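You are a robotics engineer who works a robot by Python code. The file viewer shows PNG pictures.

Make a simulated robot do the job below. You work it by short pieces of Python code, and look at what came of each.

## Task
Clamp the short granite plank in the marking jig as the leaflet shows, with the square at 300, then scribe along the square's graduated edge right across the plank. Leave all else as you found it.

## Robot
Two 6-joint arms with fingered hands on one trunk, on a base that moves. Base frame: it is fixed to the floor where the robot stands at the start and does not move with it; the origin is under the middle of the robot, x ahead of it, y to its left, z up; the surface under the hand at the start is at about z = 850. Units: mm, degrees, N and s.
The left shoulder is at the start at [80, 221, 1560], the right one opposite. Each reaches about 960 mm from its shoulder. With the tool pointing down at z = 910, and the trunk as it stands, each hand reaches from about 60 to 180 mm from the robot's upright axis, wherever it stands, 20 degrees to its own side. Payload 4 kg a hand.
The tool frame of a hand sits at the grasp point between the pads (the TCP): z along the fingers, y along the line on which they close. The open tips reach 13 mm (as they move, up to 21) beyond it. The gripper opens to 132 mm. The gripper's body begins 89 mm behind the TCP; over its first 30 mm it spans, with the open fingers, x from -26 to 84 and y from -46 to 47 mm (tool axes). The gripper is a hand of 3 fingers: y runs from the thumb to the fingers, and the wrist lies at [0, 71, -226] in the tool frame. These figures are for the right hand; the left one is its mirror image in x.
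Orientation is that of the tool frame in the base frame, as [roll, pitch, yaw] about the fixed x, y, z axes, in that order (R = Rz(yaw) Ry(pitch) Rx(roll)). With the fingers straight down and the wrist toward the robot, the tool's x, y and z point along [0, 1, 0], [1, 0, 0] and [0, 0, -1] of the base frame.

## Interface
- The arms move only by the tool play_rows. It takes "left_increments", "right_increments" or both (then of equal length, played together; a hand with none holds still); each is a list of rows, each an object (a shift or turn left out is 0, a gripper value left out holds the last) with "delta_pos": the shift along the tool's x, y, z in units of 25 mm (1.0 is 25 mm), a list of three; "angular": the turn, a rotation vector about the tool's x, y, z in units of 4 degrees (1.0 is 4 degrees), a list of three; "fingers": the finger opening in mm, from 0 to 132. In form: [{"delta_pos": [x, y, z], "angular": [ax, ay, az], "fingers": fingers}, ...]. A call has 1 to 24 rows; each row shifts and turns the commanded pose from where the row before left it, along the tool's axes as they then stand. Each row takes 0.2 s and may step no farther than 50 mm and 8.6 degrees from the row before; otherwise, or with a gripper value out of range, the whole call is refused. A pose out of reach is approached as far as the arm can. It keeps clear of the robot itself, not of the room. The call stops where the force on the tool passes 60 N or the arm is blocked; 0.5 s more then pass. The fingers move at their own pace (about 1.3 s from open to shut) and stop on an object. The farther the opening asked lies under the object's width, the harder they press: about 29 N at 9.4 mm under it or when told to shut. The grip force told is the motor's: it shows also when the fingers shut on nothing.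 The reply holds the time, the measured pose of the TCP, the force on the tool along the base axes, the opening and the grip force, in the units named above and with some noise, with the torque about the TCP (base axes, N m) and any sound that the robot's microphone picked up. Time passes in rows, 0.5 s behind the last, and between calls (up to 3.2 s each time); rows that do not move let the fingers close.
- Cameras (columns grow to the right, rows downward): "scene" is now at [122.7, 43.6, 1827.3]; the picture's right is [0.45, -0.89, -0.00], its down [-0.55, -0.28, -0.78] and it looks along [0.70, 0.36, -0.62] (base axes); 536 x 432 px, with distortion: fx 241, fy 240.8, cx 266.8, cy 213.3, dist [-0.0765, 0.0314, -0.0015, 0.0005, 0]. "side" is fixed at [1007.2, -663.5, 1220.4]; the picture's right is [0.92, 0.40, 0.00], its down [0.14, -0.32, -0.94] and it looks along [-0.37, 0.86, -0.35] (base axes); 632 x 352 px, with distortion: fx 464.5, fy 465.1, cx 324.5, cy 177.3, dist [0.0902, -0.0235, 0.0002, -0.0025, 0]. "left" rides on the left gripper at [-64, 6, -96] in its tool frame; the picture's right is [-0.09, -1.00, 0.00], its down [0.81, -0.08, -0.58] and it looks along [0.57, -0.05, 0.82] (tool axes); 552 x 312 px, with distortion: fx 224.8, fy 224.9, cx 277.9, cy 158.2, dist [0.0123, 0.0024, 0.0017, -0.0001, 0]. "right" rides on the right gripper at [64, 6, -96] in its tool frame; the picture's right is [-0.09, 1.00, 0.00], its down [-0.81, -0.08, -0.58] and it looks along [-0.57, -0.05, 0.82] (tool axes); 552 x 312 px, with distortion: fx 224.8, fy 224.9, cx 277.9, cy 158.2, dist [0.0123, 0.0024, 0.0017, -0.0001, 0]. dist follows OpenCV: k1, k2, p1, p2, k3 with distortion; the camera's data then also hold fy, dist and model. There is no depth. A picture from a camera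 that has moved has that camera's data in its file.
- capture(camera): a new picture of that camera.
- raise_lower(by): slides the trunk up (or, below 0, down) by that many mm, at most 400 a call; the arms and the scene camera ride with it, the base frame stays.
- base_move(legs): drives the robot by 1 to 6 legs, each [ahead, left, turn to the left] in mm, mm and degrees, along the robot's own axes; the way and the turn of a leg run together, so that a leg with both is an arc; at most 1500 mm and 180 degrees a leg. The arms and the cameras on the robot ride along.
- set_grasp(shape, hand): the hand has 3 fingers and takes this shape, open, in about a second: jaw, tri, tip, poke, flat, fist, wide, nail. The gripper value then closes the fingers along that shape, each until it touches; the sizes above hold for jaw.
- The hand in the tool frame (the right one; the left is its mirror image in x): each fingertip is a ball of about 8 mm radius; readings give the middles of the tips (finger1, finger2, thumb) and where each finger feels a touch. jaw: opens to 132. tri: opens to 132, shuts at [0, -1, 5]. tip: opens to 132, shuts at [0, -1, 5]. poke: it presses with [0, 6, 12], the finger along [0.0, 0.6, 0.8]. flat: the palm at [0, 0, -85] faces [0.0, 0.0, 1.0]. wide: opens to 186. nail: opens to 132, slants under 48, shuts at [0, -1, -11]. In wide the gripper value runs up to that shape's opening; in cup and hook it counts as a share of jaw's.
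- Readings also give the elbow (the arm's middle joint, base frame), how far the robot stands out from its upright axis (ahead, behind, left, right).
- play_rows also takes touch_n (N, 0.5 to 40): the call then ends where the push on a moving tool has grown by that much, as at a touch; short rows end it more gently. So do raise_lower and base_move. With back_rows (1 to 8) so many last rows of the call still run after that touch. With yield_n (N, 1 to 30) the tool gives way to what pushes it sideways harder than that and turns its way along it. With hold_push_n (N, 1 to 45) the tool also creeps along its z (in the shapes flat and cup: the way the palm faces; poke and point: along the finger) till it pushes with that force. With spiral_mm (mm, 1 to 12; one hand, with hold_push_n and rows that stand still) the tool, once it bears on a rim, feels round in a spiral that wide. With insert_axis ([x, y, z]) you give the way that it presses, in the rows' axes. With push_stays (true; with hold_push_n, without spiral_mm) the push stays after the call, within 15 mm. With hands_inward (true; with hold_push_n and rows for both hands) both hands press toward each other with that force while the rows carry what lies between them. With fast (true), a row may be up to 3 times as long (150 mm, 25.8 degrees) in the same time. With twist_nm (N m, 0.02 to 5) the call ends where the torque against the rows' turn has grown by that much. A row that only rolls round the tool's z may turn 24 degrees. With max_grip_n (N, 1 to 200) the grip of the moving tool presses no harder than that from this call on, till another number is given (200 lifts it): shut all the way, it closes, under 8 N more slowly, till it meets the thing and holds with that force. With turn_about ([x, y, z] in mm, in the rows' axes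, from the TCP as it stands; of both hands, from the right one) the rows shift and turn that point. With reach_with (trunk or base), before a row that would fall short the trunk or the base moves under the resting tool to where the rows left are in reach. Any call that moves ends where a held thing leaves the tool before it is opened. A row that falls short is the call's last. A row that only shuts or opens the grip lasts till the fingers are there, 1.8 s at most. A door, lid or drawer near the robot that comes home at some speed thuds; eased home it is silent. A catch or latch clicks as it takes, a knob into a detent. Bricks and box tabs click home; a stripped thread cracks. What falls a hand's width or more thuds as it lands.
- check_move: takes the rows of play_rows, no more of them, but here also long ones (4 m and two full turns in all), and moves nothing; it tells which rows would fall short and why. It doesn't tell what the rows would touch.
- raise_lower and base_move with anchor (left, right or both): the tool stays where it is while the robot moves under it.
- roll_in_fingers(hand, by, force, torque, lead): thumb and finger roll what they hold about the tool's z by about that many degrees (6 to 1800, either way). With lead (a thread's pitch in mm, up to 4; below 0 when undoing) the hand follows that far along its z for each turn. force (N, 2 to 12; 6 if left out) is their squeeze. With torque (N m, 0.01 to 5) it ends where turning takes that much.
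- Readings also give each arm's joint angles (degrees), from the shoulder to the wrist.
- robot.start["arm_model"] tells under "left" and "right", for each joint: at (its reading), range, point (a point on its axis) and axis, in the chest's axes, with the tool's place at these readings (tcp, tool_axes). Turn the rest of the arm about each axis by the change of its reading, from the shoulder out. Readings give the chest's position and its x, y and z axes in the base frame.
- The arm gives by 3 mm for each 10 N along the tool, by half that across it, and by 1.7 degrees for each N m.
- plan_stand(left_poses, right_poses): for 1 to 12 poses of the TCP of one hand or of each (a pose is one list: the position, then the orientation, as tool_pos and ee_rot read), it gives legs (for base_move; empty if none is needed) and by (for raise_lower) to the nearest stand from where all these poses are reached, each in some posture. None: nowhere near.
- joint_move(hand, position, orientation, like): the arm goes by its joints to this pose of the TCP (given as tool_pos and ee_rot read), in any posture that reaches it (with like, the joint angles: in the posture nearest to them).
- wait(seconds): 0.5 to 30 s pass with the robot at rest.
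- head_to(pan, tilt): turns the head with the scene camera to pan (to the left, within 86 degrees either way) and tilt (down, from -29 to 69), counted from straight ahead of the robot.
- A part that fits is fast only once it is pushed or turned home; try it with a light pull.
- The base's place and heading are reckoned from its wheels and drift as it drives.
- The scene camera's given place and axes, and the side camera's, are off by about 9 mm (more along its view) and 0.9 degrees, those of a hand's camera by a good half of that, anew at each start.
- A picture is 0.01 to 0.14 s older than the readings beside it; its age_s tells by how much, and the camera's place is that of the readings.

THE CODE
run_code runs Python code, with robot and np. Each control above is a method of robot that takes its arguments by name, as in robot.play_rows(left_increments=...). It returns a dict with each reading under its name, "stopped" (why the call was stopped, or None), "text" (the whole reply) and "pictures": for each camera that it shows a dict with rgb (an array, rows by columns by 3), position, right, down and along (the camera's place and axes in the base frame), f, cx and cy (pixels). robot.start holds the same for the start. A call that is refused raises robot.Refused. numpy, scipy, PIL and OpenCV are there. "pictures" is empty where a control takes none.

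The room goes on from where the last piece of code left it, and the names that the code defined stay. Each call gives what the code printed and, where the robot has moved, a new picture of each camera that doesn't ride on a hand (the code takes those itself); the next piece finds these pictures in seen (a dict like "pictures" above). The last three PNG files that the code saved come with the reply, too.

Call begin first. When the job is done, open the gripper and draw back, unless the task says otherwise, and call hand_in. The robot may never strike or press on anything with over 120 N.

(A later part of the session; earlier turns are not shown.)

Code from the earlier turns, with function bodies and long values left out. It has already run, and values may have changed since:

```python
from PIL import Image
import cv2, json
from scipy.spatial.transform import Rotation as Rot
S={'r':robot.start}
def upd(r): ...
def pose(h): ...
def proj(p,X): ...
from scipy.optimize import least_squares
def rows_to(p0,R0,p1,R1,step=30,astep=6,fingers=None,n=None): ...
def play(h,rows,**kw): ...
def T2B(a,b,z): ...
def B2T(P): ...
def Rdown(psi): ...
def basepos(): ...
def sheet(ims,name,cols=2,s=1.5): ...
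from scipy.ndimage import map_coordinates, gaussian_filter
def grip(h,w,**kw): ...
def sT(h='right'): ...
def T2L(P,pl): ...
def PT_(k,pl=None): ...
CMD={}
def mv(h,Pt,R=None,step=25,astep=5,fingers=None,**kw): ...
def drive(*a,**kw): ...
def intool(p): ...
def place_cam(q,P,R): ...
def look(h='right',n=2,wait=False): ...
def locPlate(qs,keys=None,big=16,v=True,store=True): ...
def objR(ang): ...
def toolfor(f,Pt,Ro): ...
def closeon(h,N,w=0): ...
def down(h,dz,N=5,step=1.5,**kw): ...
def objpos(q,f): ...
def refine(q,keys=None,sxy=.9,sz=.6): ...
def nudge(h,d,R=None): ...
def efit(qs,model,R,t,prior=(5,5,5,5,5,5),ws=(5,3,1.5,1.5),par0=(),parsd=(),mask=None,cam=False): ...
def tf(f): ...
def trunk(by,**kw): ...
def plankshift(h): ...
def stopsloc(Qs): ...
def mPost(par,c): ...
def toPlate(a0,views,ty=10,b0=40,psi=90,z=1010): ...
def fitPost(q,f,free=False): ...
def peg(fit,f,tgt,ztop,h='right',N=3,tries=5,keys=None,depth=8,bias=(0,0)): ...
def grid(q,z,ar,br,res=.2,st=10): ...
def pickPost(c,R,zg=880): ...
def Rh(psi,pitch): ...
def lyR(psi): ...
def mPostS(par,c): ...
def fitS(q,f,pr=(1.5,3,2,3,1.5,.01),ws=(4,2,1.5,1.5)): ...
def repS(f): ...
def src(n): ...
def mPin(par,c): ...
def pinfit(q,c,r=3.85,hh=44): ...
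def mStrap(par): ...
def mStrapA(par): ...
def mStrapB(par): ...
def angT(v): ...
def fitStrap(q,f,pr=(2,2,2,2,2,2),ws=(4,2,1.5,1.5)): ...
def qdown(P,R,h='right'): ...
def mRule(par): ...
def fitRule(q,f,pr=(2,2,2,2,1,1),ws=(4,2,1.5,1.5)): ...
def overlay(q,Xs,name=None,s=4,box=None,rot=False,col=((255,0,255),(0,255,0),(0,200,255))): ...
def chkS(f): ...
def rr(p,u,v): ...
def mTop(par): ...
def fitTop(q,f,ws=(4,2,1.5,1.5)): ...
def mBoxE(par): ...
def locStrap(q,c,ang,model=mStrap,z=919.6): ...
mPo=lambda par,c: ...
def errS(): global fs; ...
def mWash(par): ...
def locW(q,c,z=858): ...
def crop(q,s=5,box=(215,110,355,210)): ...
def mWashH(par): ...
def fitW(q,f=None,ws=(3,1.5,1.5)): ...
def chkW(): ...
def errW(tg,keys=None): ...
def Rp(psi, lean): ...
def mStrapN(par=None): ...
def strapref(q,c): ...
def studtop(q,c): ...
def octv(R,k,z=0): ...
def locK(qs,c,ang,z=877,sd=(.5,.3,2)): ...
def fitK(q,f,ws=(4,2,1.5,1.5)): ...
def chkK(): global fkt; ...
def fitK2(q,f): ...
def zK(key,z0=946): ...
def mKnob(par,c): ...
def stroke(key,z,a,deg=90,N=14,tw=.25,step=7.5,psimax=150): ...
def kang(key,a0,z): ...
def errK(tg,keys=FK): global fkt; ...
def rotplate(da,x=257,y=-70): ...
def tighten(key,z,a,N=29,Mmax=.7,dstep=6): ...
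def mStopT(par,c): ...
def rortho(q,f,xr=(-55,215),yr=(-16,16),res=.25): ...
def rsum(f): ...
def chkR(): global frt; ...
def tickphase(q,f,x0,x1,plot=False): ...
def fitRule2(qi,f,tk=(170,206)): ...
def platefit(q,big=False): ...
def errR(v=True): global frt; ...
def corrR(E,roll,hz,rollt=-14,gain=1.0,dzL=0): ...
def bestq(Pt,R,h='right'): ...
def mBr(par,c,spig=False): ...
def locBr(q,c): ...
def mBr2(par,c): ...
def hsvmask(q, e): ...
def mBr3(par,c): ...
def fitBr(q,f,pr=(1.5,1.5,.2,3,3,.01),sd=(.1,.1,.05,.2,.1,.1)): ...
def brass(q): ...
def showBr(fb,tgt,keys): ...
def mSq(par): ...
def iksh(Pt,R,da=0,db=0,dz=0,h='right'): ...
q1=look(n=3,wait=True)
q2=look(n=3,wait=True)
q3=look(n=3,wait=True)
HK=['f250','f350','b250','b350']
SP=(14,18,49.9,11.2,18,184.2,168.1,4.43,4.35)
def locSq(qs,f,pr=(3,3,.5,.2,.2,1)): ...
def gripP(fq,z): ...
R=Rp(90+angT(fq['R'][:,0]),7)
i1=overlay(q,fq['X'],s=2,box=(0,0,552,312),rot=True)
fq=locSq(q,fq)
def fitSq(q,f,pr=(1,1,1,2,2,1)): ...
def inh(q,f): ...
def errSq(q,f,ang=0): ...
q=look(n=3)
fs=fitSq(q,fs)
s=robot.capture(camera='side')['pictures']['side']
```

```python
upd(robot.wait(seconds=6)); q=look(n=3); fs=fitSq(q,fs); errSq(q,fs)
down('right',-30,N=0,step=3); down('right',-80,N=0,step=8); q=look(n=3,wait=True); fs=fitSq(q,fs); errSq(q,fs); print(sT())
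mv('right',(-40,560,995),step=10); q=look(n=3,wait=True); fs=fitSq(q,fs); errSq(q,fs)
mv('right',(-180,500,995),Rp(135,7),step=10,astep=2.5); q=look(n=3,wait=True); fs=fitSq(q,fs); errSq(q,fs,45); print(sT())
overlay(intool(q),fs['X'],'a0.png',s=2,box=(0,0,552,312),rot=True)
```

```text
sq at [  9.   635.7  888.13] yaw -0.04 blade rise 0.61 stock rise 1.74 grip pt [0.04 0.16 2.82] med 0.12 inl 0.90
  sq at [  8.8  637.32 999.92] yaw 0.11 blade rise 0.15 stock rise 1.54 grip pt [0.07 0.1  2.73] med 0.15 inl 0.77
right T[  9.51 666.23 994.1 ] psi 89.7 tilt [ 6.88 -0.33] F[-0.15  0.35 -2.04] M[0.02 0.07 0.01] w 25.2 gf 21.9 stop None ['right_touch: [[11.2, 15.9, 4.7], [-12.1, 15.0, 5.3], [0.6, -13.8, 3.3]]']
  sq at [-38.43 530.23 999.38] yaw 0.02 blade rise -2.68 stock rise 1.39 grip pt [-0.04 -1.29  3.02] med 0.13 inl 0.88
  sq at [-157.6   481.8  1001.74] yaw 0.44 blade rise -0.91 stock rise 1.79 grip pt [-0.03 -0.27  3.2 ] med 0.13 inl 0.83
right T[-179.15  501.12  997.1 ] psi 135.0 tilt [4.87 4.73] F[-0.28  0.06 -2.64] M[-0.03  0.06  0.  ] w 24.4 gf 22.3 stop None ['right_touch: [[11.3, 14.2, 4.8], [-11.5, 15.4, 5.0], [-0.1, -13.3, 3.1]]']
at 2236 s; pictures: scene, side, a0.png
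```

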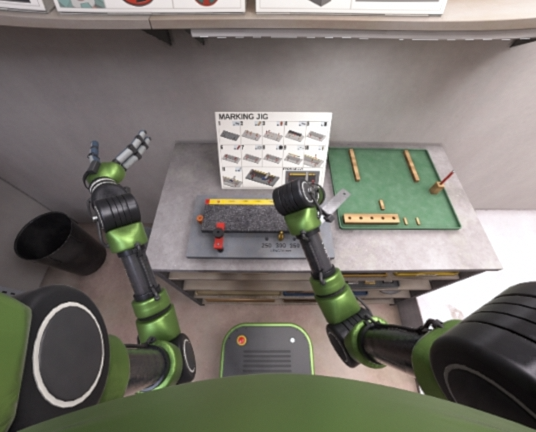

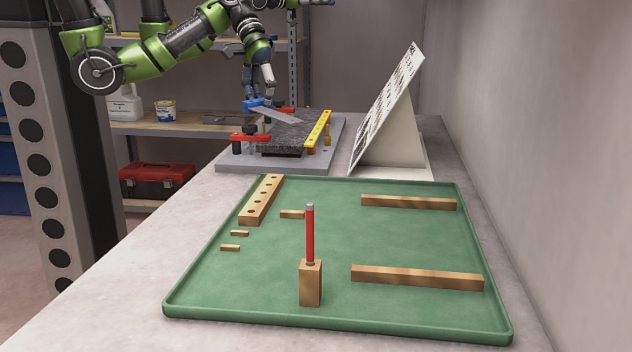

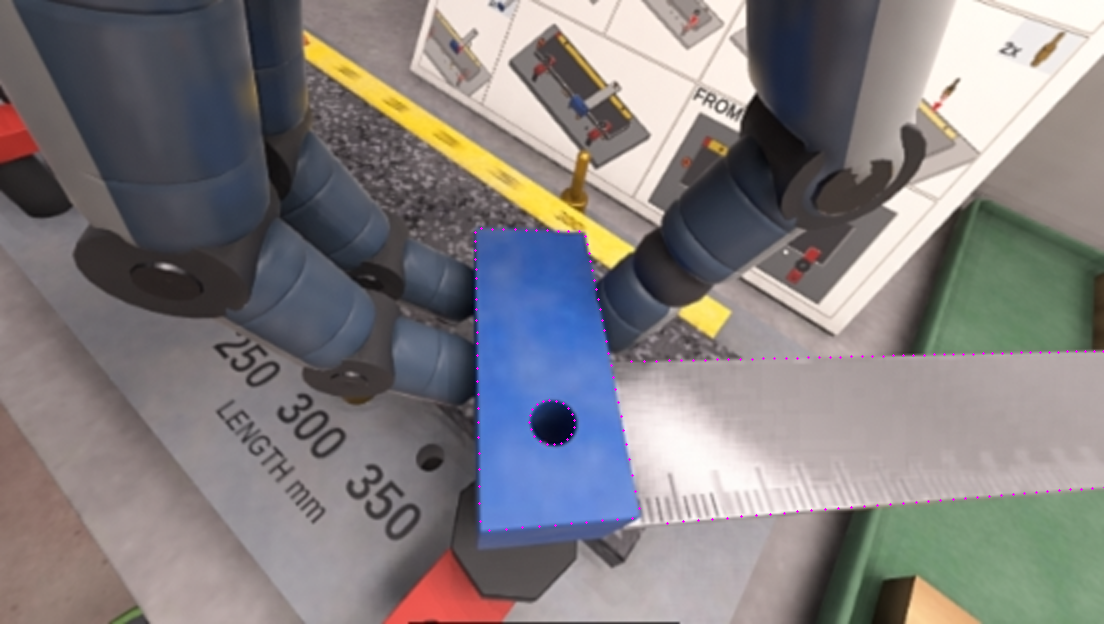

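```python
from scipy.ndimage import gaussian_filter
qref=refine(q1,['f250'])[0]
PINS={}
for k in ('f300','b300'):
    g=efit(qref,mBr,objR(0),T2B(*PT_(k)),prior=(2,2,.1,.1,.1,.01),ws=(4,3,1.5,1.5),par0=(8.8,24.1,3.88,56),parsd=(.05,.1,.1,.01),cam=True); PINS[k]=tf(g); print(k,tf(g),tf(g)-PT_(k),g['med'])
def hp(q):
    g=q['rgb'].astype(np.float32).mean(2); l=np.log(g+10); return gaussian_filter(l,.8)-gaussian_filter(l,4)
def isgranite(q):
    a=gaussian_filter(q['rgb'].astype(np.float32),(1.5,1.5,0)); s=a.sum(2)+1
    h=hp(q); en=gaussian_filter(h*h,2.5)
    ok=(np.abs(a[...,0]-a[...,2])/s<.035)&(a.mean(2)<150)
    return cv2.erode(ok.astype(np.uint8),np.ones((9,9),np.uint8))>0
def texalign(q,ref,xr=(110,350),yr=(-50,50),big=3,v=True):
    X=np.array([T2B(*PT_((x,y,908))) for x in np.arange(xr[0],xr[1],1.2) for y in np.arange(yr[0],yr[1],1.2)])
    def vis(p):
        uv=proj(p,X); ok=(uv[:,0]>6)&(uv[:,0]<545)&(uv[:,1]>6)&(uv[:,1]<305)&((X-p['position'])@p['along']>20); m=isgranite(p)
        ok[ok]=m[uv[ok,1].astype(int),uv[ok,0].astype(int)]; return ok
    X=X[vis(q)&vis(ref)]
    samp=lambda im,p:map_coordinates(im,proj(p,X)[:,::-1].T,order=1)
    a=samp(hp(ref),ref); H=hp(q); a/=a.std(); sb=samp(H,q).std()
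    mk=lambda x:place_cam(q,q['tp']+T2B(*x[:3]),Rot.from_rotvec(np.radians(T2B(*x[3:]))).as_matrix()@q['tR'])
    best=max(((np.mean(a*samp(H,mk([i,j,0,0,0,0]))),i,j) for i in np.arange(-big,big+.1,1.) for j in np.arange(-big,big+.1,1.)))
    f=lambda x:np.r_[(samp(H,mk(x))/sb-a)/4,x/np.array([2,2,.5,.15,.15,.4])]
    s=least_squares(f,np.array([best[1],best[2],0,0,0,0.])+1e-3,x_scale=[1,1,1,.3,.3,.3],diff_step=None,loss='soft_l1',f_scale=.3,max_nfev=25)
    qq=mk(s.x); qq['corr']=s.x; qq['ncc']=float(np.corrcoef(a,samp(H,qq))[0,1])
    if v: print('  tex',s.x,'n',len(X),'ncc %.2f'%qq['ncc'])
    return qq
texalign(q2,qref); texalign(q3,qref)
d=PINS['b300']-PINS['f300']; angS=np.degrees(np.arctan2(d[1],d[0])); print(angS,np.linalg.norm(d))
RoS=objR(angS); tgtS=np.r_[PINS['f300'][:2],921.5]
Pt,R=toolfor(fs,tgtS,RoS); mv('right',Pt+[0,0,70],R,step=10,astep=2.5)
q=look(n=3,wait=True); fs=fitSq(q,fs); qq=texalign(q,qref); errSq(qq,fs,angS); print(objpos(qq,fs)-tgtS,sT())
overlay(intool(q),fs['X'],'a0.png',s=2,box=(0,0,552,312),rot=True)
```

```text
f300 [-257.73  481.97  872.  ] [-0.11  0.27  0.  ] 0.24090196951462942
b300 [-257.22  649.11  871.99] [-0.13 -0.59 -0.01] 0.24238720895349236
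  tex [ 0.01  0.92 -0.   -0.09  0.04 -0.  ] n 9733 ncc 0.95
  tex [-0.31 -0.01 -0.01  0.02 -0.   -0.16] n 6936 ncc 0.88
89.82747830916459 167.13798505749116
  tex [-0.43 -0.34  0.29 -0.    0.06  0.03] n 4395 ncc 0.85
  sq at [-257.92  482.4   989.9 ] yaw -0.37 blade rise 1.03 stock rise -0.05 grip pt [ 0.02 -0.29  3.15] med 0.14 inl 0.81
[-0.19  0.42 68.4 ] right T[-285.77  483.06  983.3 ] psi 179.5 tilt [1.99 7.95] F[ 0.06  0.1  -2.19] M[-0.04  0.05  0.  ] w 24.4 gf 22.6 stop None ['right_touch: [[10.6, 14.2, 4.9], [-11.8, 14.5, 4.9], [-0.1, -14.4, 2.9]]']
at 2241 s; pictures: scene, side, a0.png
```

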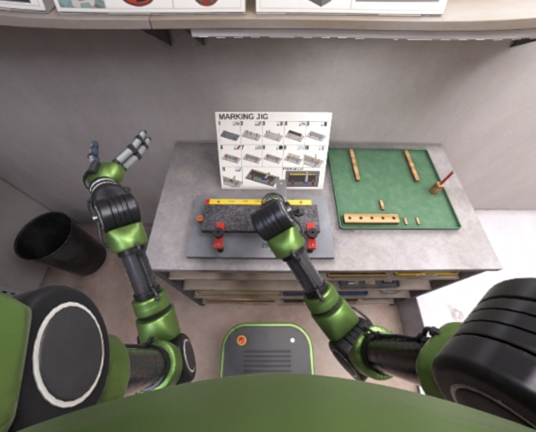

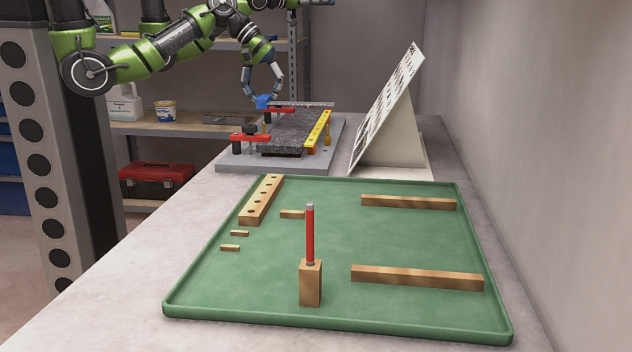

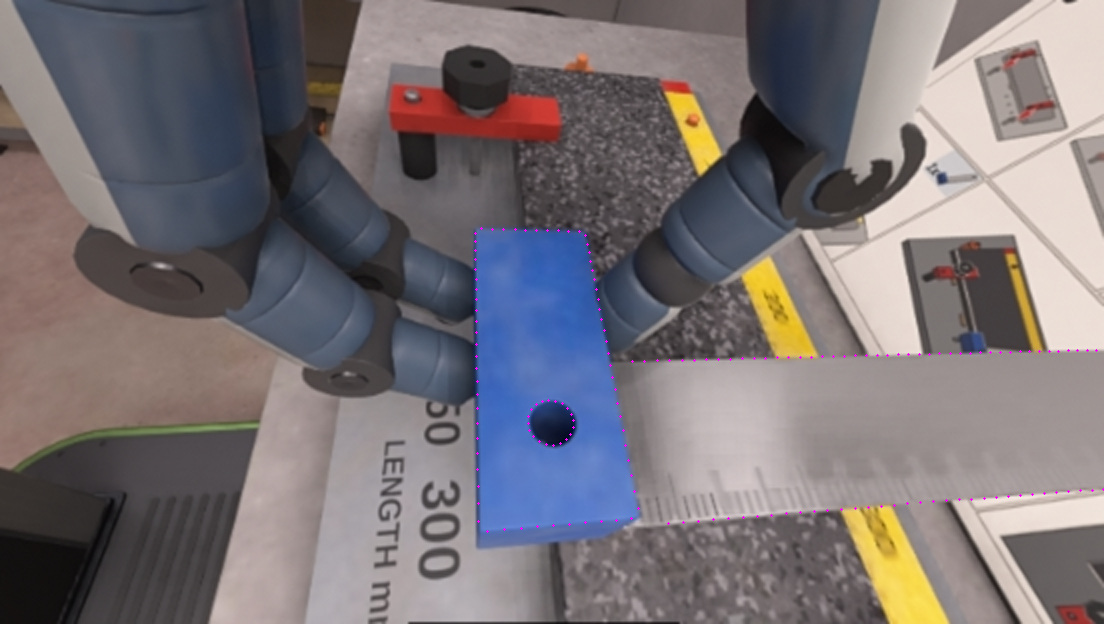

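```python
tgtS=np.r_[PINS['f300'][:2]+[.05,-.25],921.5]
def measSq(fs,n=3):
    q=look(n=n,wait=True); fs=fitSq(q,fs); qq=texalign(q,qref,v=False)
    hb=B2T(qq['tp']+qq['tR']@(fs['t']+fs['R']@[0,0,-24]))-np.r_[tgtS[:2],928.4]
    bb=B2T(qq['tp']+qq['tR']@(fs['t']+fs['R']@[168,0,-13.5]))-np.r_[tgtS[:2]+168*np.array([np.cos(np.radians(angS)),np.sin(np.radians(angS))]),928.4]
    ea=B2T(np.degrees(Rot.from_matrix(qq['tR']@fs['R']@RoS.T).as_rotvec()))
    print('  stock hole',hb,'blade hole',bb,'ang',ea,'ncc %.2f inl %.2f'%(qq['ncc'],fs['inl']),'F',B2T(S['r']['right_mean force']))
    return fs,qq,hb,bb,ea
def corrSq(fs,qq,hb,ea,hz,g=1.,ga=1.):
    # turn about the stock hole, then shift
    R0=pose('right')[1]; dR=Rot.from_rotvec(-np.radians(T2B(*ea))*ga).as_matrix()
    if np.abs(ea).max()<.2: dR=np.eye(3)
    v=qq['tR']@(fs['t']+fs['R']@[0,0,-24]); d=T2B(*(np.array([0,0,hz])-hb))*g+v-dR@v
    c=CMD['right'][0]+d; play('right',rows_to(CMD['right'][0],R0,c,dR@R0,step=6,astep=1)); CMD['right'][0]=c
fs,qq,hb,bb,ea=measSq(fs); corrSq(fs,qq,hb,ea,12)
for hz,g in [(4,1),(4,.7),(4,.6)]:
    fs,qq,hb,bb,ea=measSq(fs); corrSq(fs,qq,hb,ea,hz,g,g)
fs,qq,hb,bb,ea=measSq(fs)
overlay(intool(qq),fs['X'],'a0.png',s=2,box=(0,0,552,312),rot=True)
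s=robot.capture(camera='side')['pictures']['side']
Image.fromarray(s['rgb'][85:165,235:345]).resize((1100,800),Image.LANCZOS).save('a1.png')
```

```text
stock hole [-0.31  1.19 37.53] blade hole [ 0.81  0.99 50.87] ang [ 0.97 -0.06 -0.38] ncc 0.83 inl 0.82 F [ 0.18  0.2  -2.01]
  stock hole [ 0.04 -0.97 12.27] blade hole [-0.11 -0.97 22.71] ang [-0.02  0.08  0.06] ncc 0.88 inl 0.81 F [ 0.06 -0.03 -2.59]
  stock hole [-1.06  0.2   3.14] blade hole [-1.5   0.17 14.  ] ang [0.12 0.2  0.16] ncc 0.90 inl 0.78 F [-0.05 -0.24 -1.83]
  stock hole [0.63 1.04 4.48] blade hole [ 0.27  1.02 15.44] ang [0.16 0.02 0.12] ncc 0.90 inl 0.81 F [-0.07  0.02 -2.15]
  stock hole [ 0.22 -0.1   5.68] blade hole [-0.07 -0.1  16.23] ang [ 0.02 -0.07  0.09] ncc 0.90 inl 0.81 F [-0.04 -0.08 -2.18]
at 2247 s; pictures: scene, side, a0.png, a1.png
```

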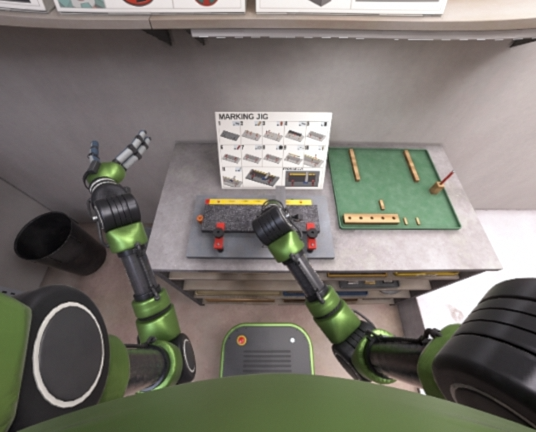

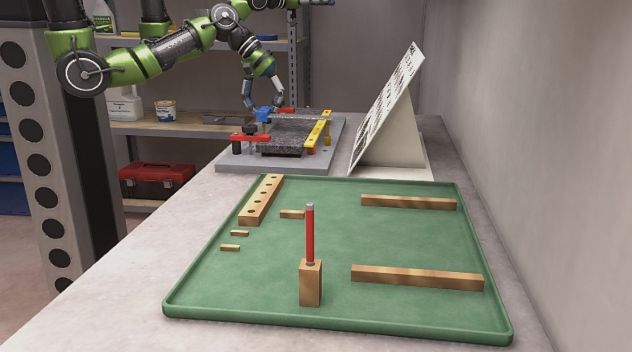

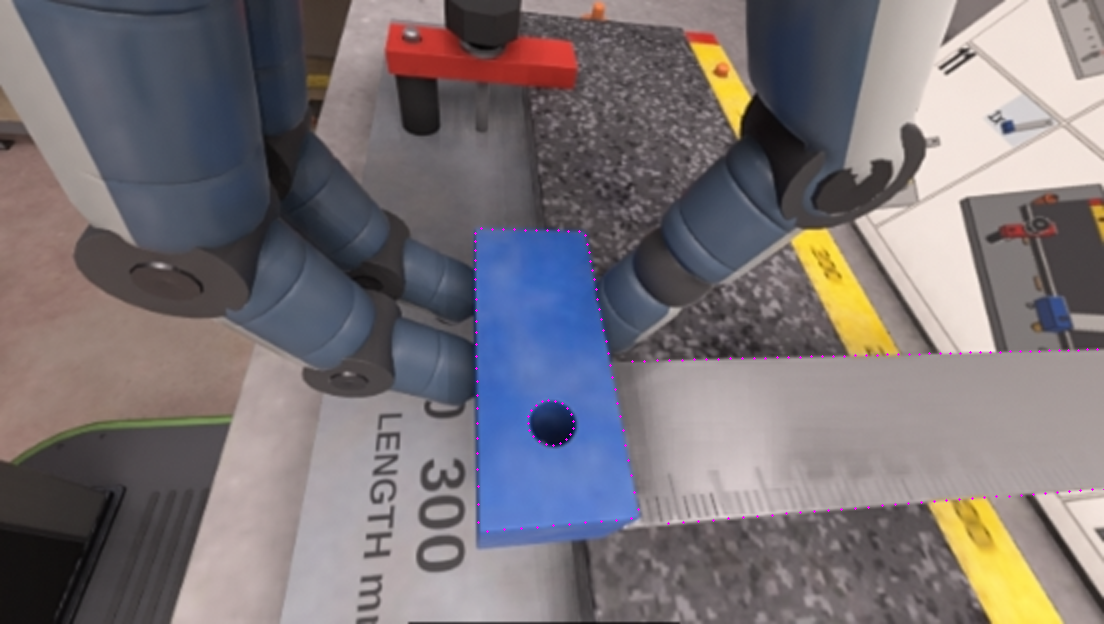

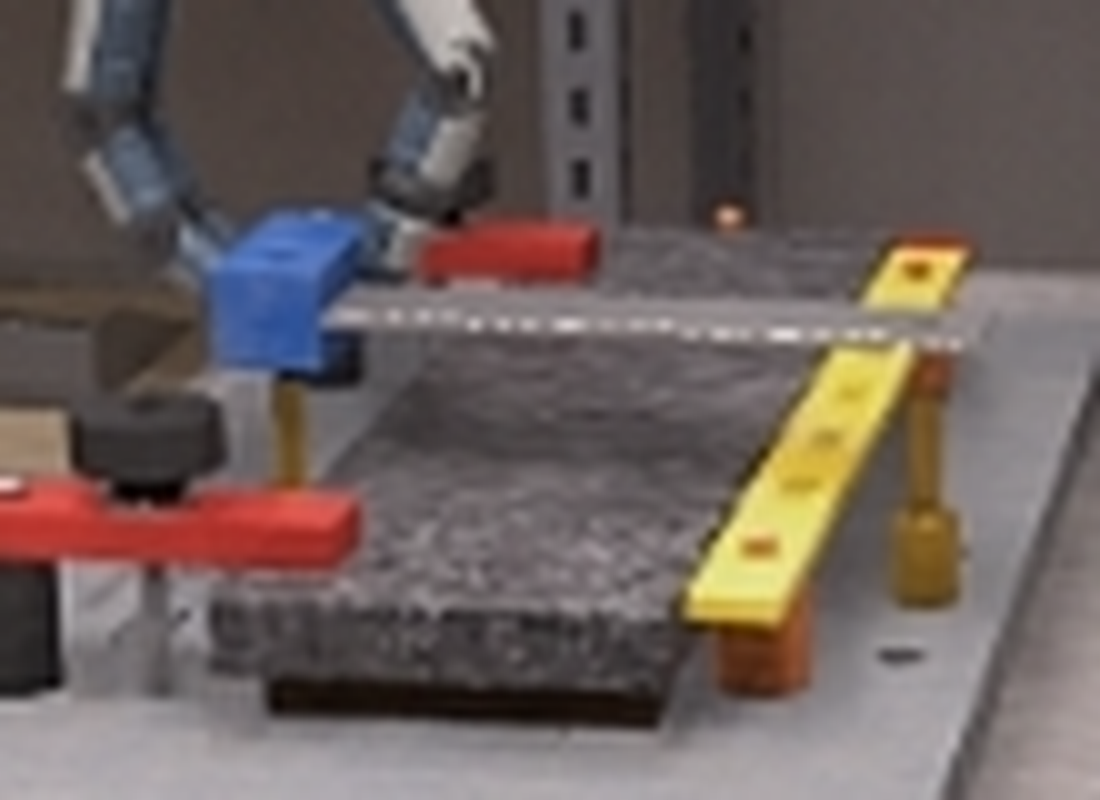

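```python
r=down('right',12.5,N=3,step=1); print(sT())
fs,qq,hb,bb,ea=measSq(fs)
overlay(intool(qq),fs['X'],'a0.png',s=2,box=(0,0,552,312),rot=True)
s=robot.capture(camera='side')['pictures']['side']
Image.fromarray(s['rgb'][85:165,235:345]).resize((1100,800),Image.LANCZOS).save('a1.png')
```

```text
right T[-285.75  481.38  937.5 ] psi -180.0 tilt [1.81 7.08] F[-0.22 -0.04 -2.3 ] M[-0.08  0.04  0.01] w 24.4 gf 21.9 stop None ['right_touch: [[10.4, 13.8, 5.5], [-11.7, 15.5, 5.1], [-0.2, -14.4, 2.6]]']
  stock hole [ 1.21 -0.78 -8.39] blade hole [ 1.06 -0.83  2.98] ang [0.3  0.04 0.05] ncc 0.91 inl 0.84 F [-0.26 -0.24 -2.08]
at 2250 s; pictures: scene, side, a0.png, a1.png
```

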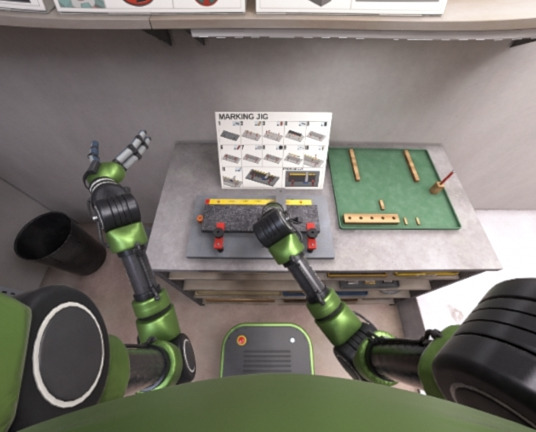

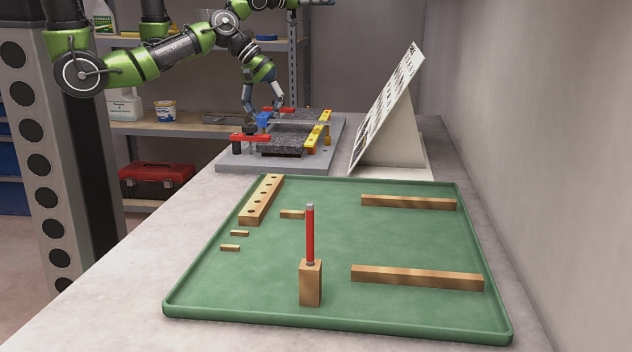

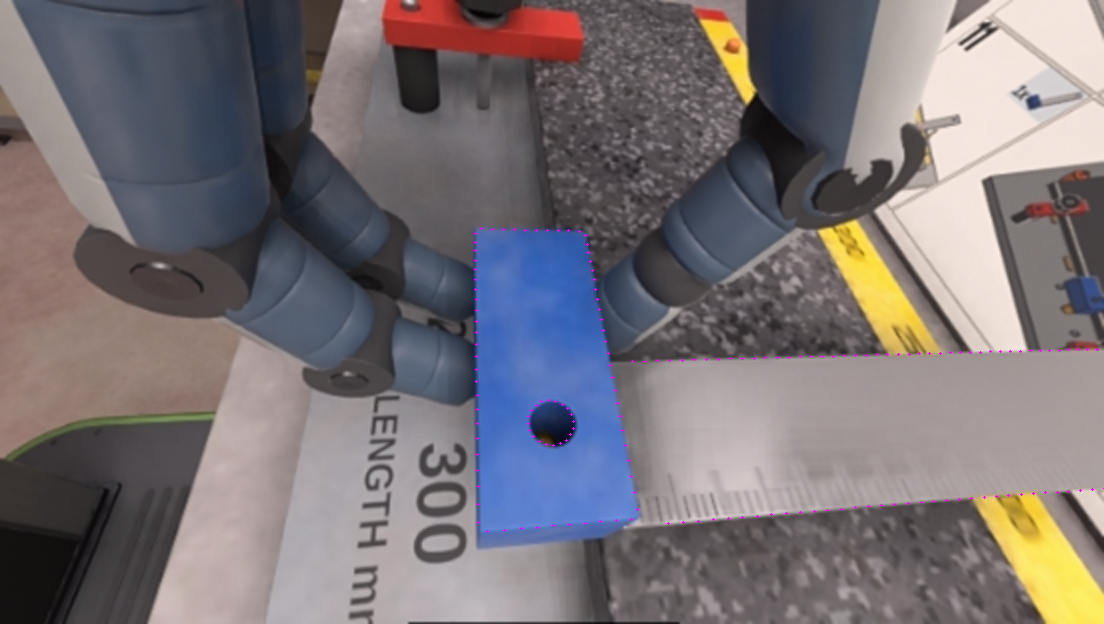

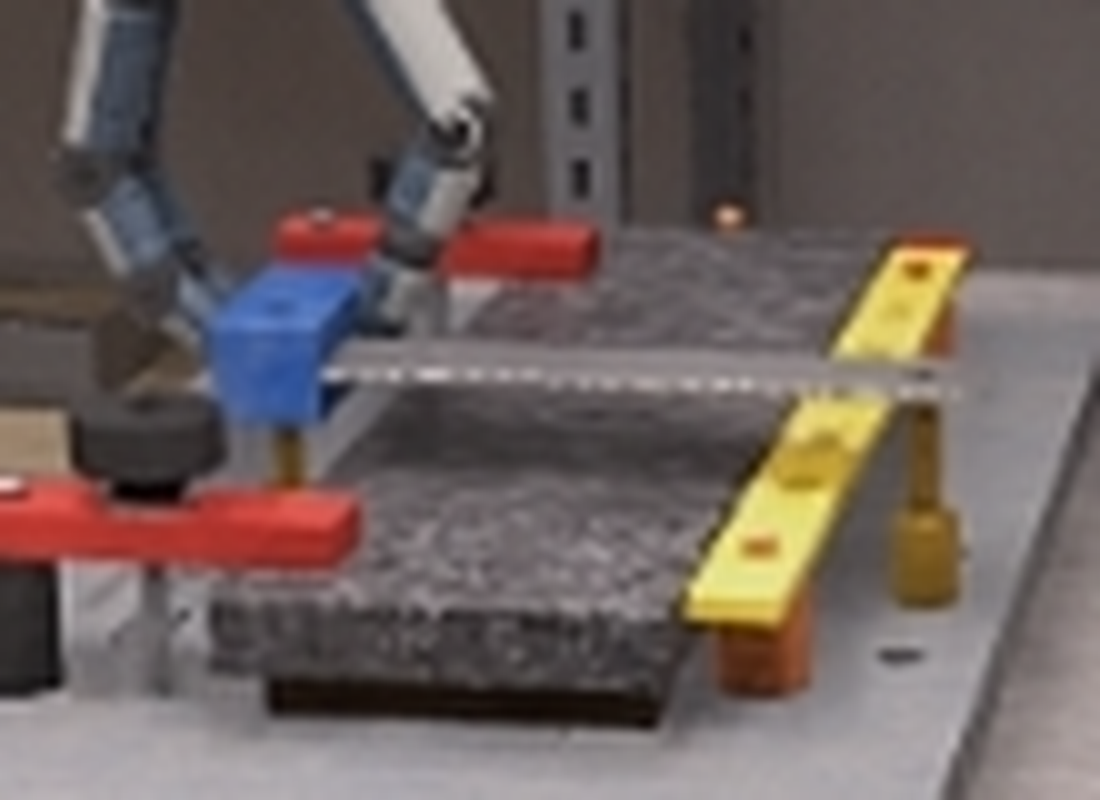

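```python
nudge('right',(-.7,.5,0)); fs,qq,hb,bb,ea=measSq(fs)
if np.linalg.norm(bb[:2])>.8: nudge('right',(-bb[0]*.5,-bb[1]*.5,0)); fs,qq,hb,bb,ea=measSq(fs)
r=down('right',9,N=3,step=1); print(sT())
fs,qq,hb,bb,ea=measSq(fs)
overlay(intool(qq),fs['X'],'a0.png',s=2,box=(0,0,552,312),rot=True)
s=robot.capture(camera='side')['pictures']['side']
Image.fromarray(s['rgb'][85:165,235:345]).resize((1100,800),Image.LANCZOS).save('a1.png')
```

```text
stock hole [-0.07 -0.72 -7.98] blade hole [-0.14 -0.79  3.5 ] ang [0.33 0.05 0.03] ncc 0.83 inl 0.82 F [ 0.46  0.63 -2.22]
right T[-285.44  483.48  928.9 ] psi -180.0 tilt [1.81 7.08] F[ 0.47  0.17 -1.8 ] M[-0.07  0.05 -0.01] w 24.4 gf 22.0 stop None ['right_touch: [[11.2, 14.8, 5.3], [-11.9, 14.4, 5.9], [0.1, -15.1, 3.1]]']
  stock hole [  0.43   0.96 -17.62] blade hole [ 0.26  0.7  -3.47] ang [1.25 0.1  0.06] ncc 0.84 inl 0.87 F [ 0.33 -0.53 -1.89]
at 2254 s; pictures: scene, side, a0.png, a1.png
```

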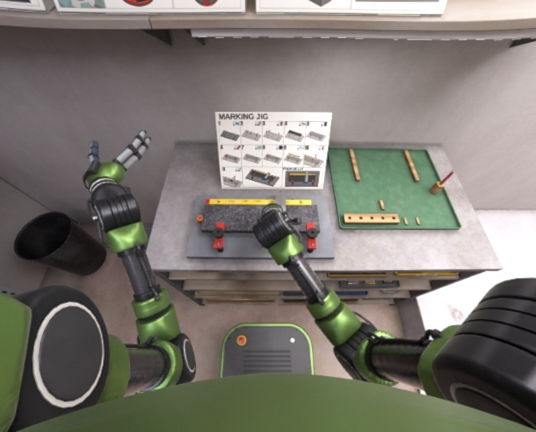

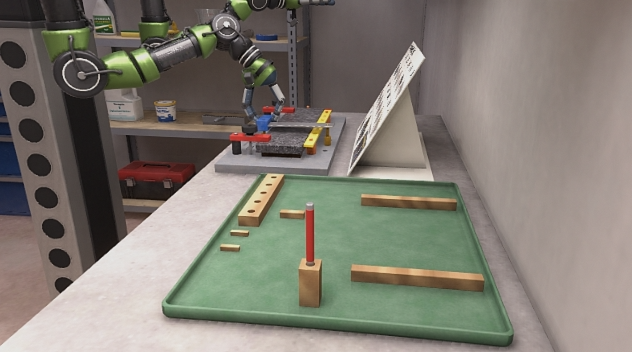

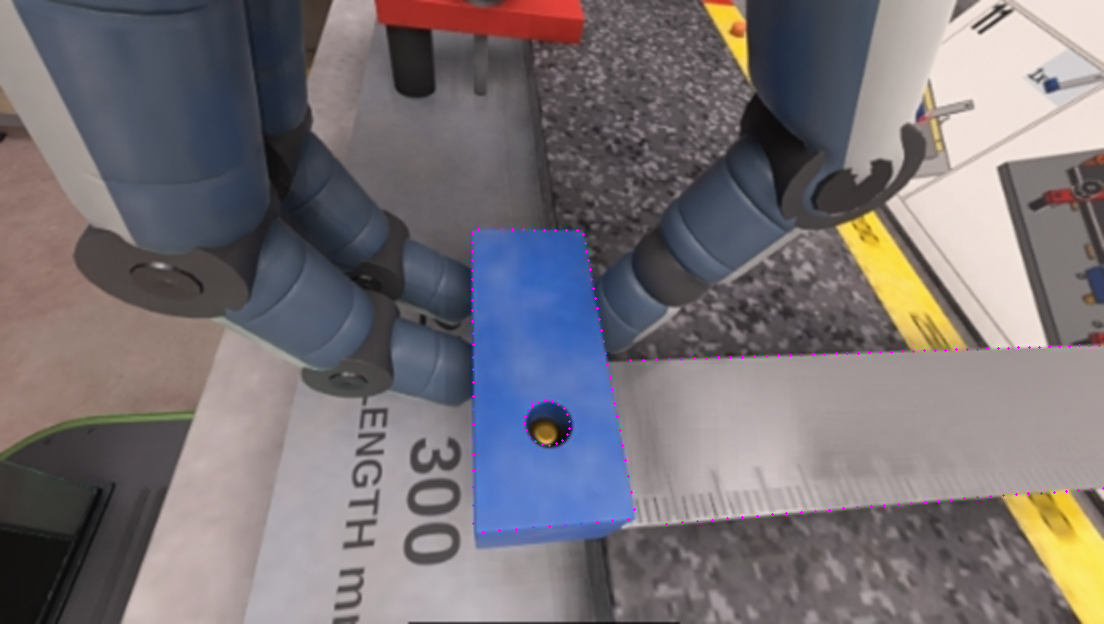

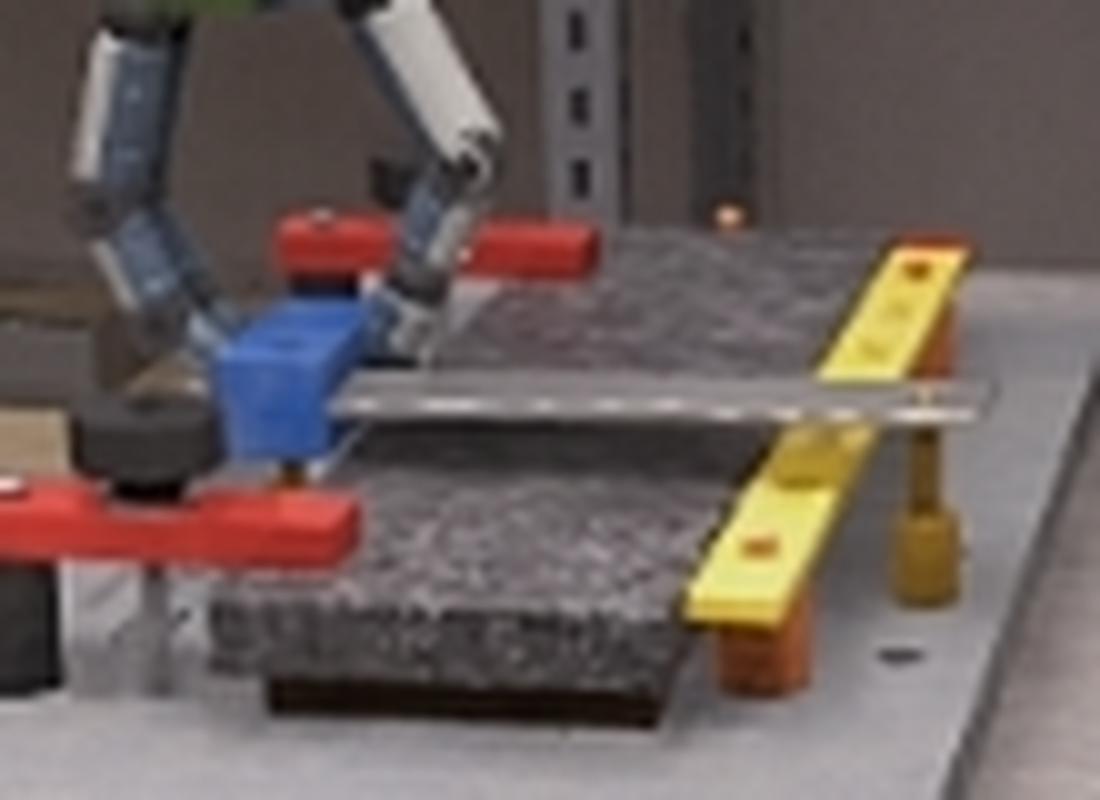

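```python
nudge('right',(-.3,-.8,0)); fs,qq,hb,bb,ea=measSq(fs)
r=down('right',14,N=3,step=1); print(sT())
fs,qq,hb,bb,ea=measSq(fs)
overlay(intool(qq),fs['X'],'a0.png',s=2,box=(0,0,552,312),rot=True)
s=robot.capture(camera='side')['pictures']['side']
Image.fromarray(s['rgb'][85:165,235:345]).resize((1100,800),Image.LANCZOS).save('a1.png'); print(sT())
```

```text
stock hole [ -0.12   0.11 -17.98] blade hole [-0.52 -0.13 -4.07] ang [1.16 0.07 0.14] ncc 0.74 inl 0.88 F [ 0.09  0.17 -2.28]
right T[-285.36  483.04  918.8 ] psi 179.9 tilt [1.92 7.27] F[ 0.25 -0.91 -0.6 ] M[-0.03  0.03 -0.01] w 24.6 gf 22.0 stop stopped in row 13 (right hand): the force on the tool changed by as much as was asked; the commanded pose now lies on the row's line, as far along as the tool got ['right_touch: [[10.6, 15.0, 4.9], [-12.2, 15.3, 6.1], [0.3, -14.2, 4.7]]', "stopped in row 13 (right hand): the force on the tool changed by as much as was asked; the commanded pose now lies on the row's line, as far along as the tool got"]
  stock hole [ -0.34   0.52 -27.54] blade hole [ -0.71   0.15 -12.17] ang [1.66 0.42 0.16] ncc 0.82 inl 0.86 F [ 0.77  0.15 -0.86]
right T[-285.39  482.94  918.8 ] psi 179.9 tilt [1.92 7.27] F[ 0.77  0.15 -0.86] M[-0.05  0.01 -0.01] w 24.6 gf 21.9 stop None ['right_touch: [[10.9, 15.5, 4.8], [-12.6, 15.2, 6.1], [0.1, -14.0, 3.5]]']
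at 2259 s; pictures: scene, side, a0.png, a1.png
```

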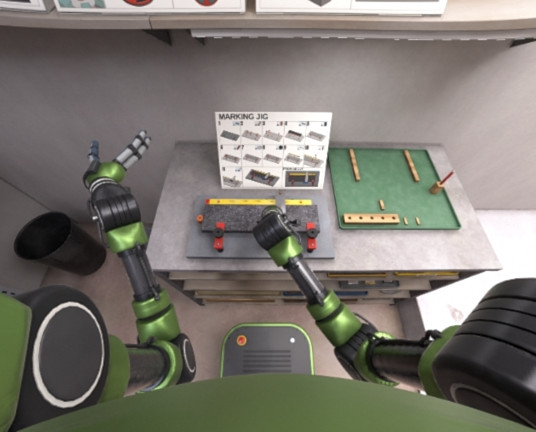

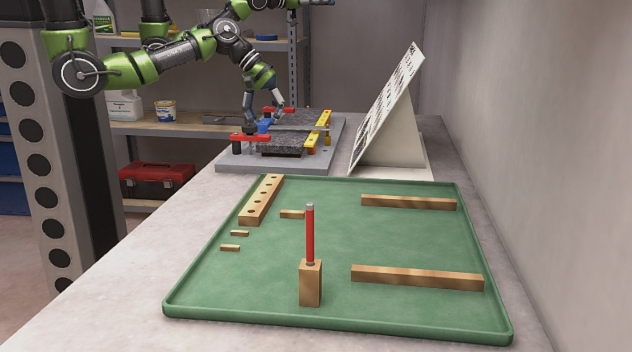

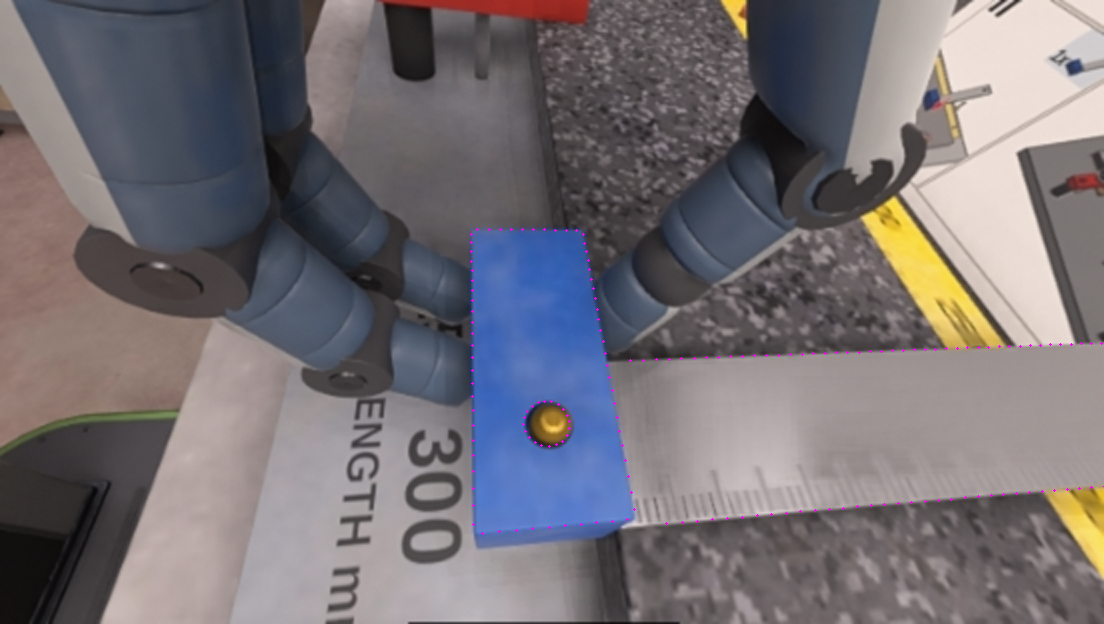

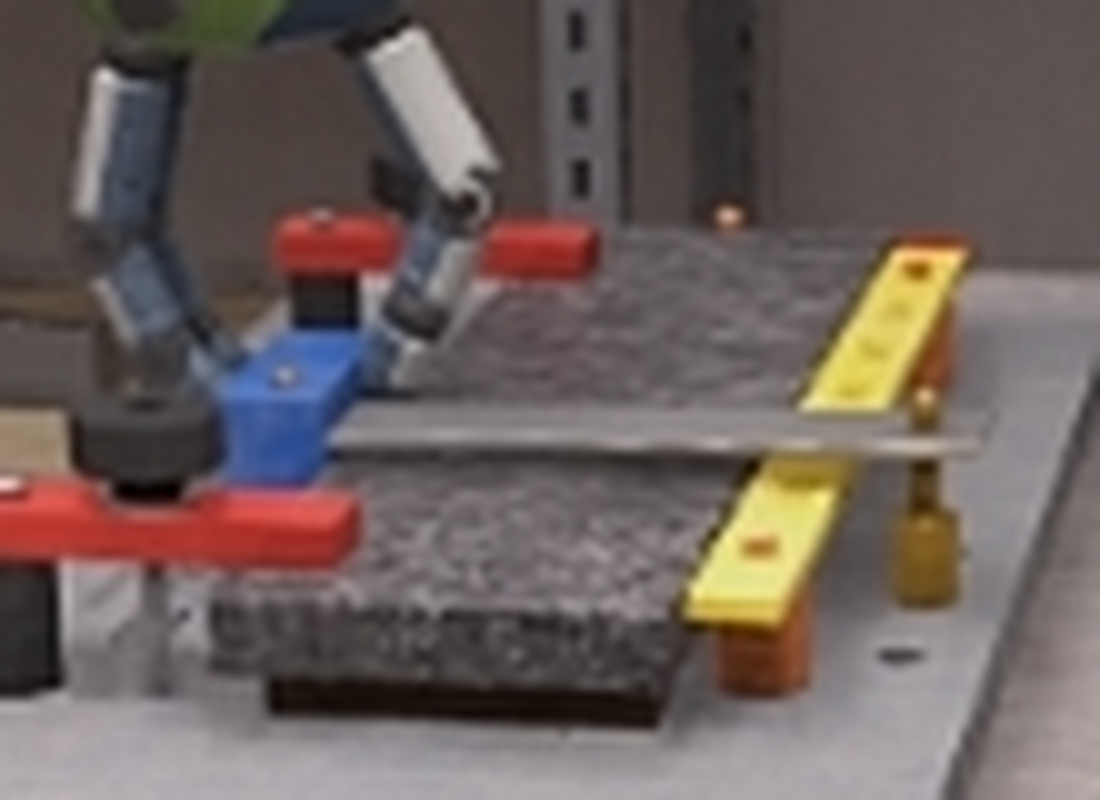

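```python
for N in (8,3,1):
    grip('right',0,max_grip_n=N); upd(robot.wait(seconds=.7)); print(sT())
fs,qq,hb,bb,ea=measSq(fs)
down('right',-1,N=0); grip('right',42,max_grip_n=15); grip('right',42); print(sT())
down('right',-45,N=0,step=6); q=look(n=3,wait=True); qq=texalign(q,qref)
fq=locSq(qq,dict(R=RoS,t=T2B(*tgtS)),pr=(1,1,2,1,1,.5)); print(T2L(tf(fq),S['pl']),fq['x'],B2T(fq['t']+fq['R']@[168,0,-11.2]))
overlay(qq,fq['X'],'a0.png',s=2,box=(0,0,552,312),rot=True)
s=robot.capture(camera='side')['pictures']['side']
Image.fromarray(s['rgb'][85:165,235:345]).resize((1100,800),Image.LANCZOS).save('a1.png'); print(sT())
```

```text
right T[-285.54  482.78  919.3 ] psi 179.9 tilt [1.92 7.27] F[ 0.33 -0.76  0.  ] M[-0.04  0.   -0.04] w 24.0 gf 8.4 stop None ['right_touch: [[11.3, 14.0, 6.1], [-12.5, 14.4, 6.1], [-1.5, -15.8, 5.7]]']
right T[-286.26  482.47  919.8 ] psi 179.9 tilt [1.92 7.27] F[-0.02 -1.17  0.27] M[0.02 0.   0.02] w 25.1 gf 3.1 stop None ['right_touch: [[10.7, 14.9, 6.3], [-11.4, 15.3, 5.9], [-2.2, -17.3, 7.7]]']
right T[-285.91  482.58  919.8 ] psi 180.0 tilt [2.02 7.17] F[-0.16 -0.28 -0.68] M[0.03 0.02 0.  ] w 25.0 gf 1.2 stop None ['right_touch: [[11.5, 14.7, 5.8], [-11.7, 15.2, 6.2], [-2.0, -16.9, 6.9]]']
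  stock hole [ -0.46  -0.04 -29.86] blade hole [ -0.72  -0.03 -19.57] ang [-0.07  2.12  0.22] ncc 0.86 inl 0.89 F [-0.44 -0.23 -0.6 ]
right T[-286.45  482.53  920.3 ] psi 180.0 tilt [2.02 7.17] F[ 0.08  0.76 -0.53] M[-0.02  0.02  0.03] w 41.9 gf 0.1 stop None []
  tex [-0.8  -1.04 -0.03 -0.07 -0.02 -0.12] n 8392 ncc 0.93
sq [-258.76  481.47  921.55] 89.72 [ 13.99  18.02  49.92  11.37  18.01 183.82 168.14   4.52   4.33] 0.12 0.88
[280.86 -70.23] [-0.25  1.08  0.05 -1.49 -0.4  -0.12] [-257.63  649.54  911.53]
right T[-283.46  481.01  965.7 ] psi 180.0 tilt [2.02 7.17] F[-0.27  0.3   0.12] M[-0.   -0.04  0.01] w 41.9 gf 0.0 stop None []
at 2269 s; pictures: scene, side, a0.png, a1.png
```

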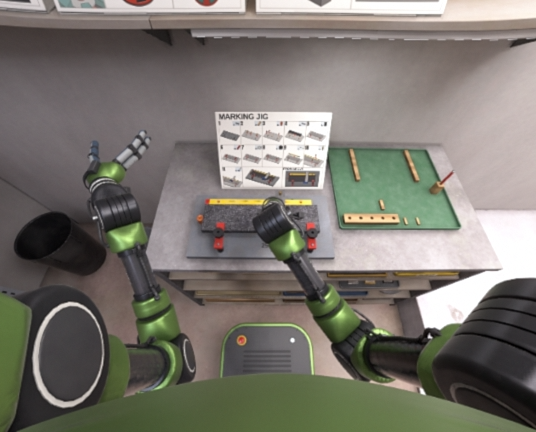

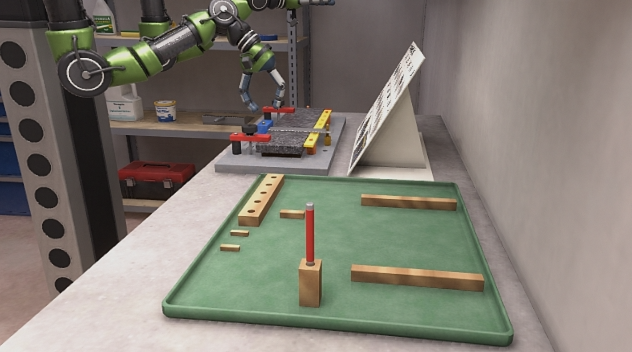

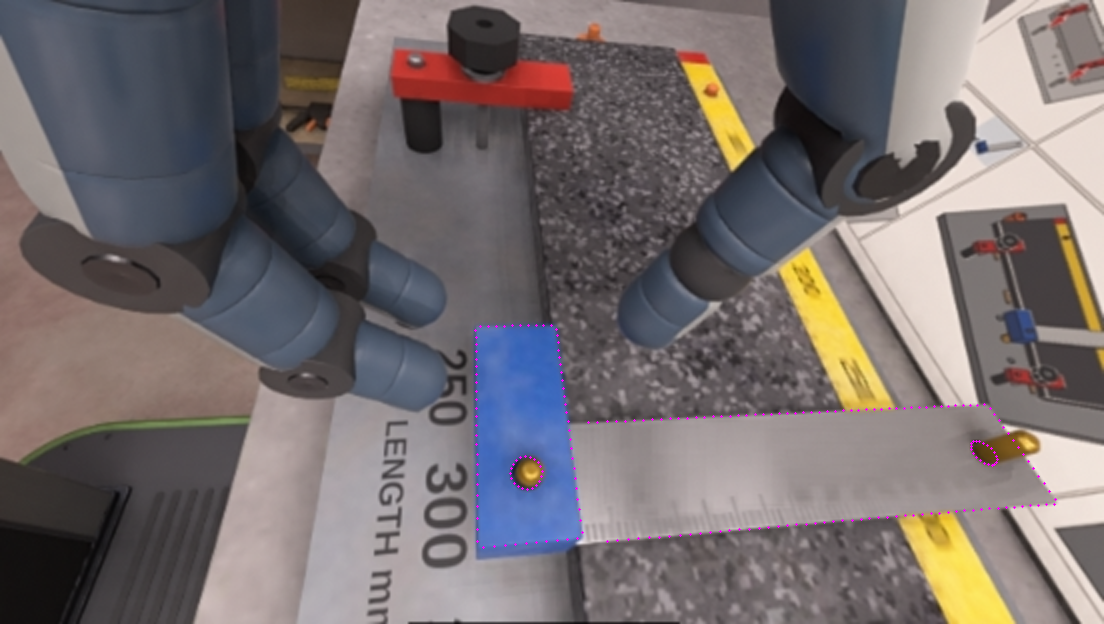

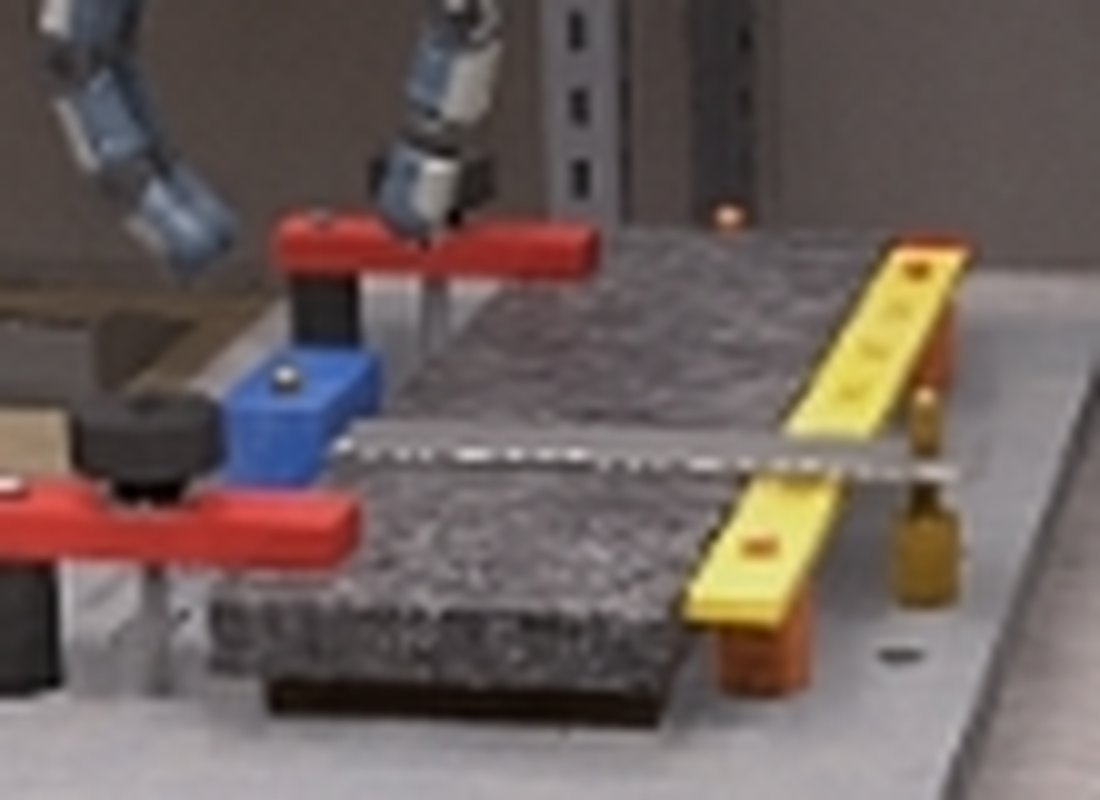

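```python
grip('right',100); V=[]
for P,R in [((-260,520,975),Rdown(160)),((-235,550,975),Rdown(130)),((-300,570,975),Rdown(120)),((-215,560,965),Rdown(165))]:
    mv('right',P,R); q=look(n=3,wait=True); V.append(texalign(q,qref,xr=(110,410)))
fq=locSq(V,dict(R=RoS,t=T2B(*tgtS)),pr=(1,1,2,2,1,.5)); print(T2L(tf(fq),S['pl']),fq['x'],fq['sd'][:6])
for p in [(20,-18,-11.3),(20,18,-11.3),(125,-18,-11.3),(125,18,-11.3)]:
    X=B2T(fq['t']+fq['R']@p); print(T2L(X,S['pl']),X[2])
sheet([overlay(V[i],fq['Xs'][i],s=2,box=(0,0,552,312),rot=True) for i in range(4)],'a0.png',2,.9)
```

```text
tex [-1.23 -0.09  0.26  0.03  0.11  0.02] n 10828 ncc 0.88
  tex [-0.25 -0.72 -0.09  0.05 -0.01 -0.1 ] n 5129 ncc 0.95
  tex [-0.3  -1.09 -0.16 -0.03  0.08 -0.05] n 7123 ncc 0.85
  tex [-0.84 -0.17  0.   -0.08 -0.08  0.03] n 12091 ncc 0.79
sq [-258.15  481.62  923.09] 89.82 [ 14.22  17.96  49.34  11.31  17.92 183.88 168.11   4.6    4.34] 0.14 0.81
[281.47 -70.08] [-0.1   0.47  1.59 -1.27  0.   -0.01] [0.03 0.05 0.11 0.1  0.05 0.02]
[299.72 -50.08] 912.1885737352449
[263.72 -50.08] 911.3899975846406
[299.73  54.92] 912.1867328567677
[263.74  54.92] 911.3881567061635
at 2278 s; pictures: scene, side, a0.png
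```

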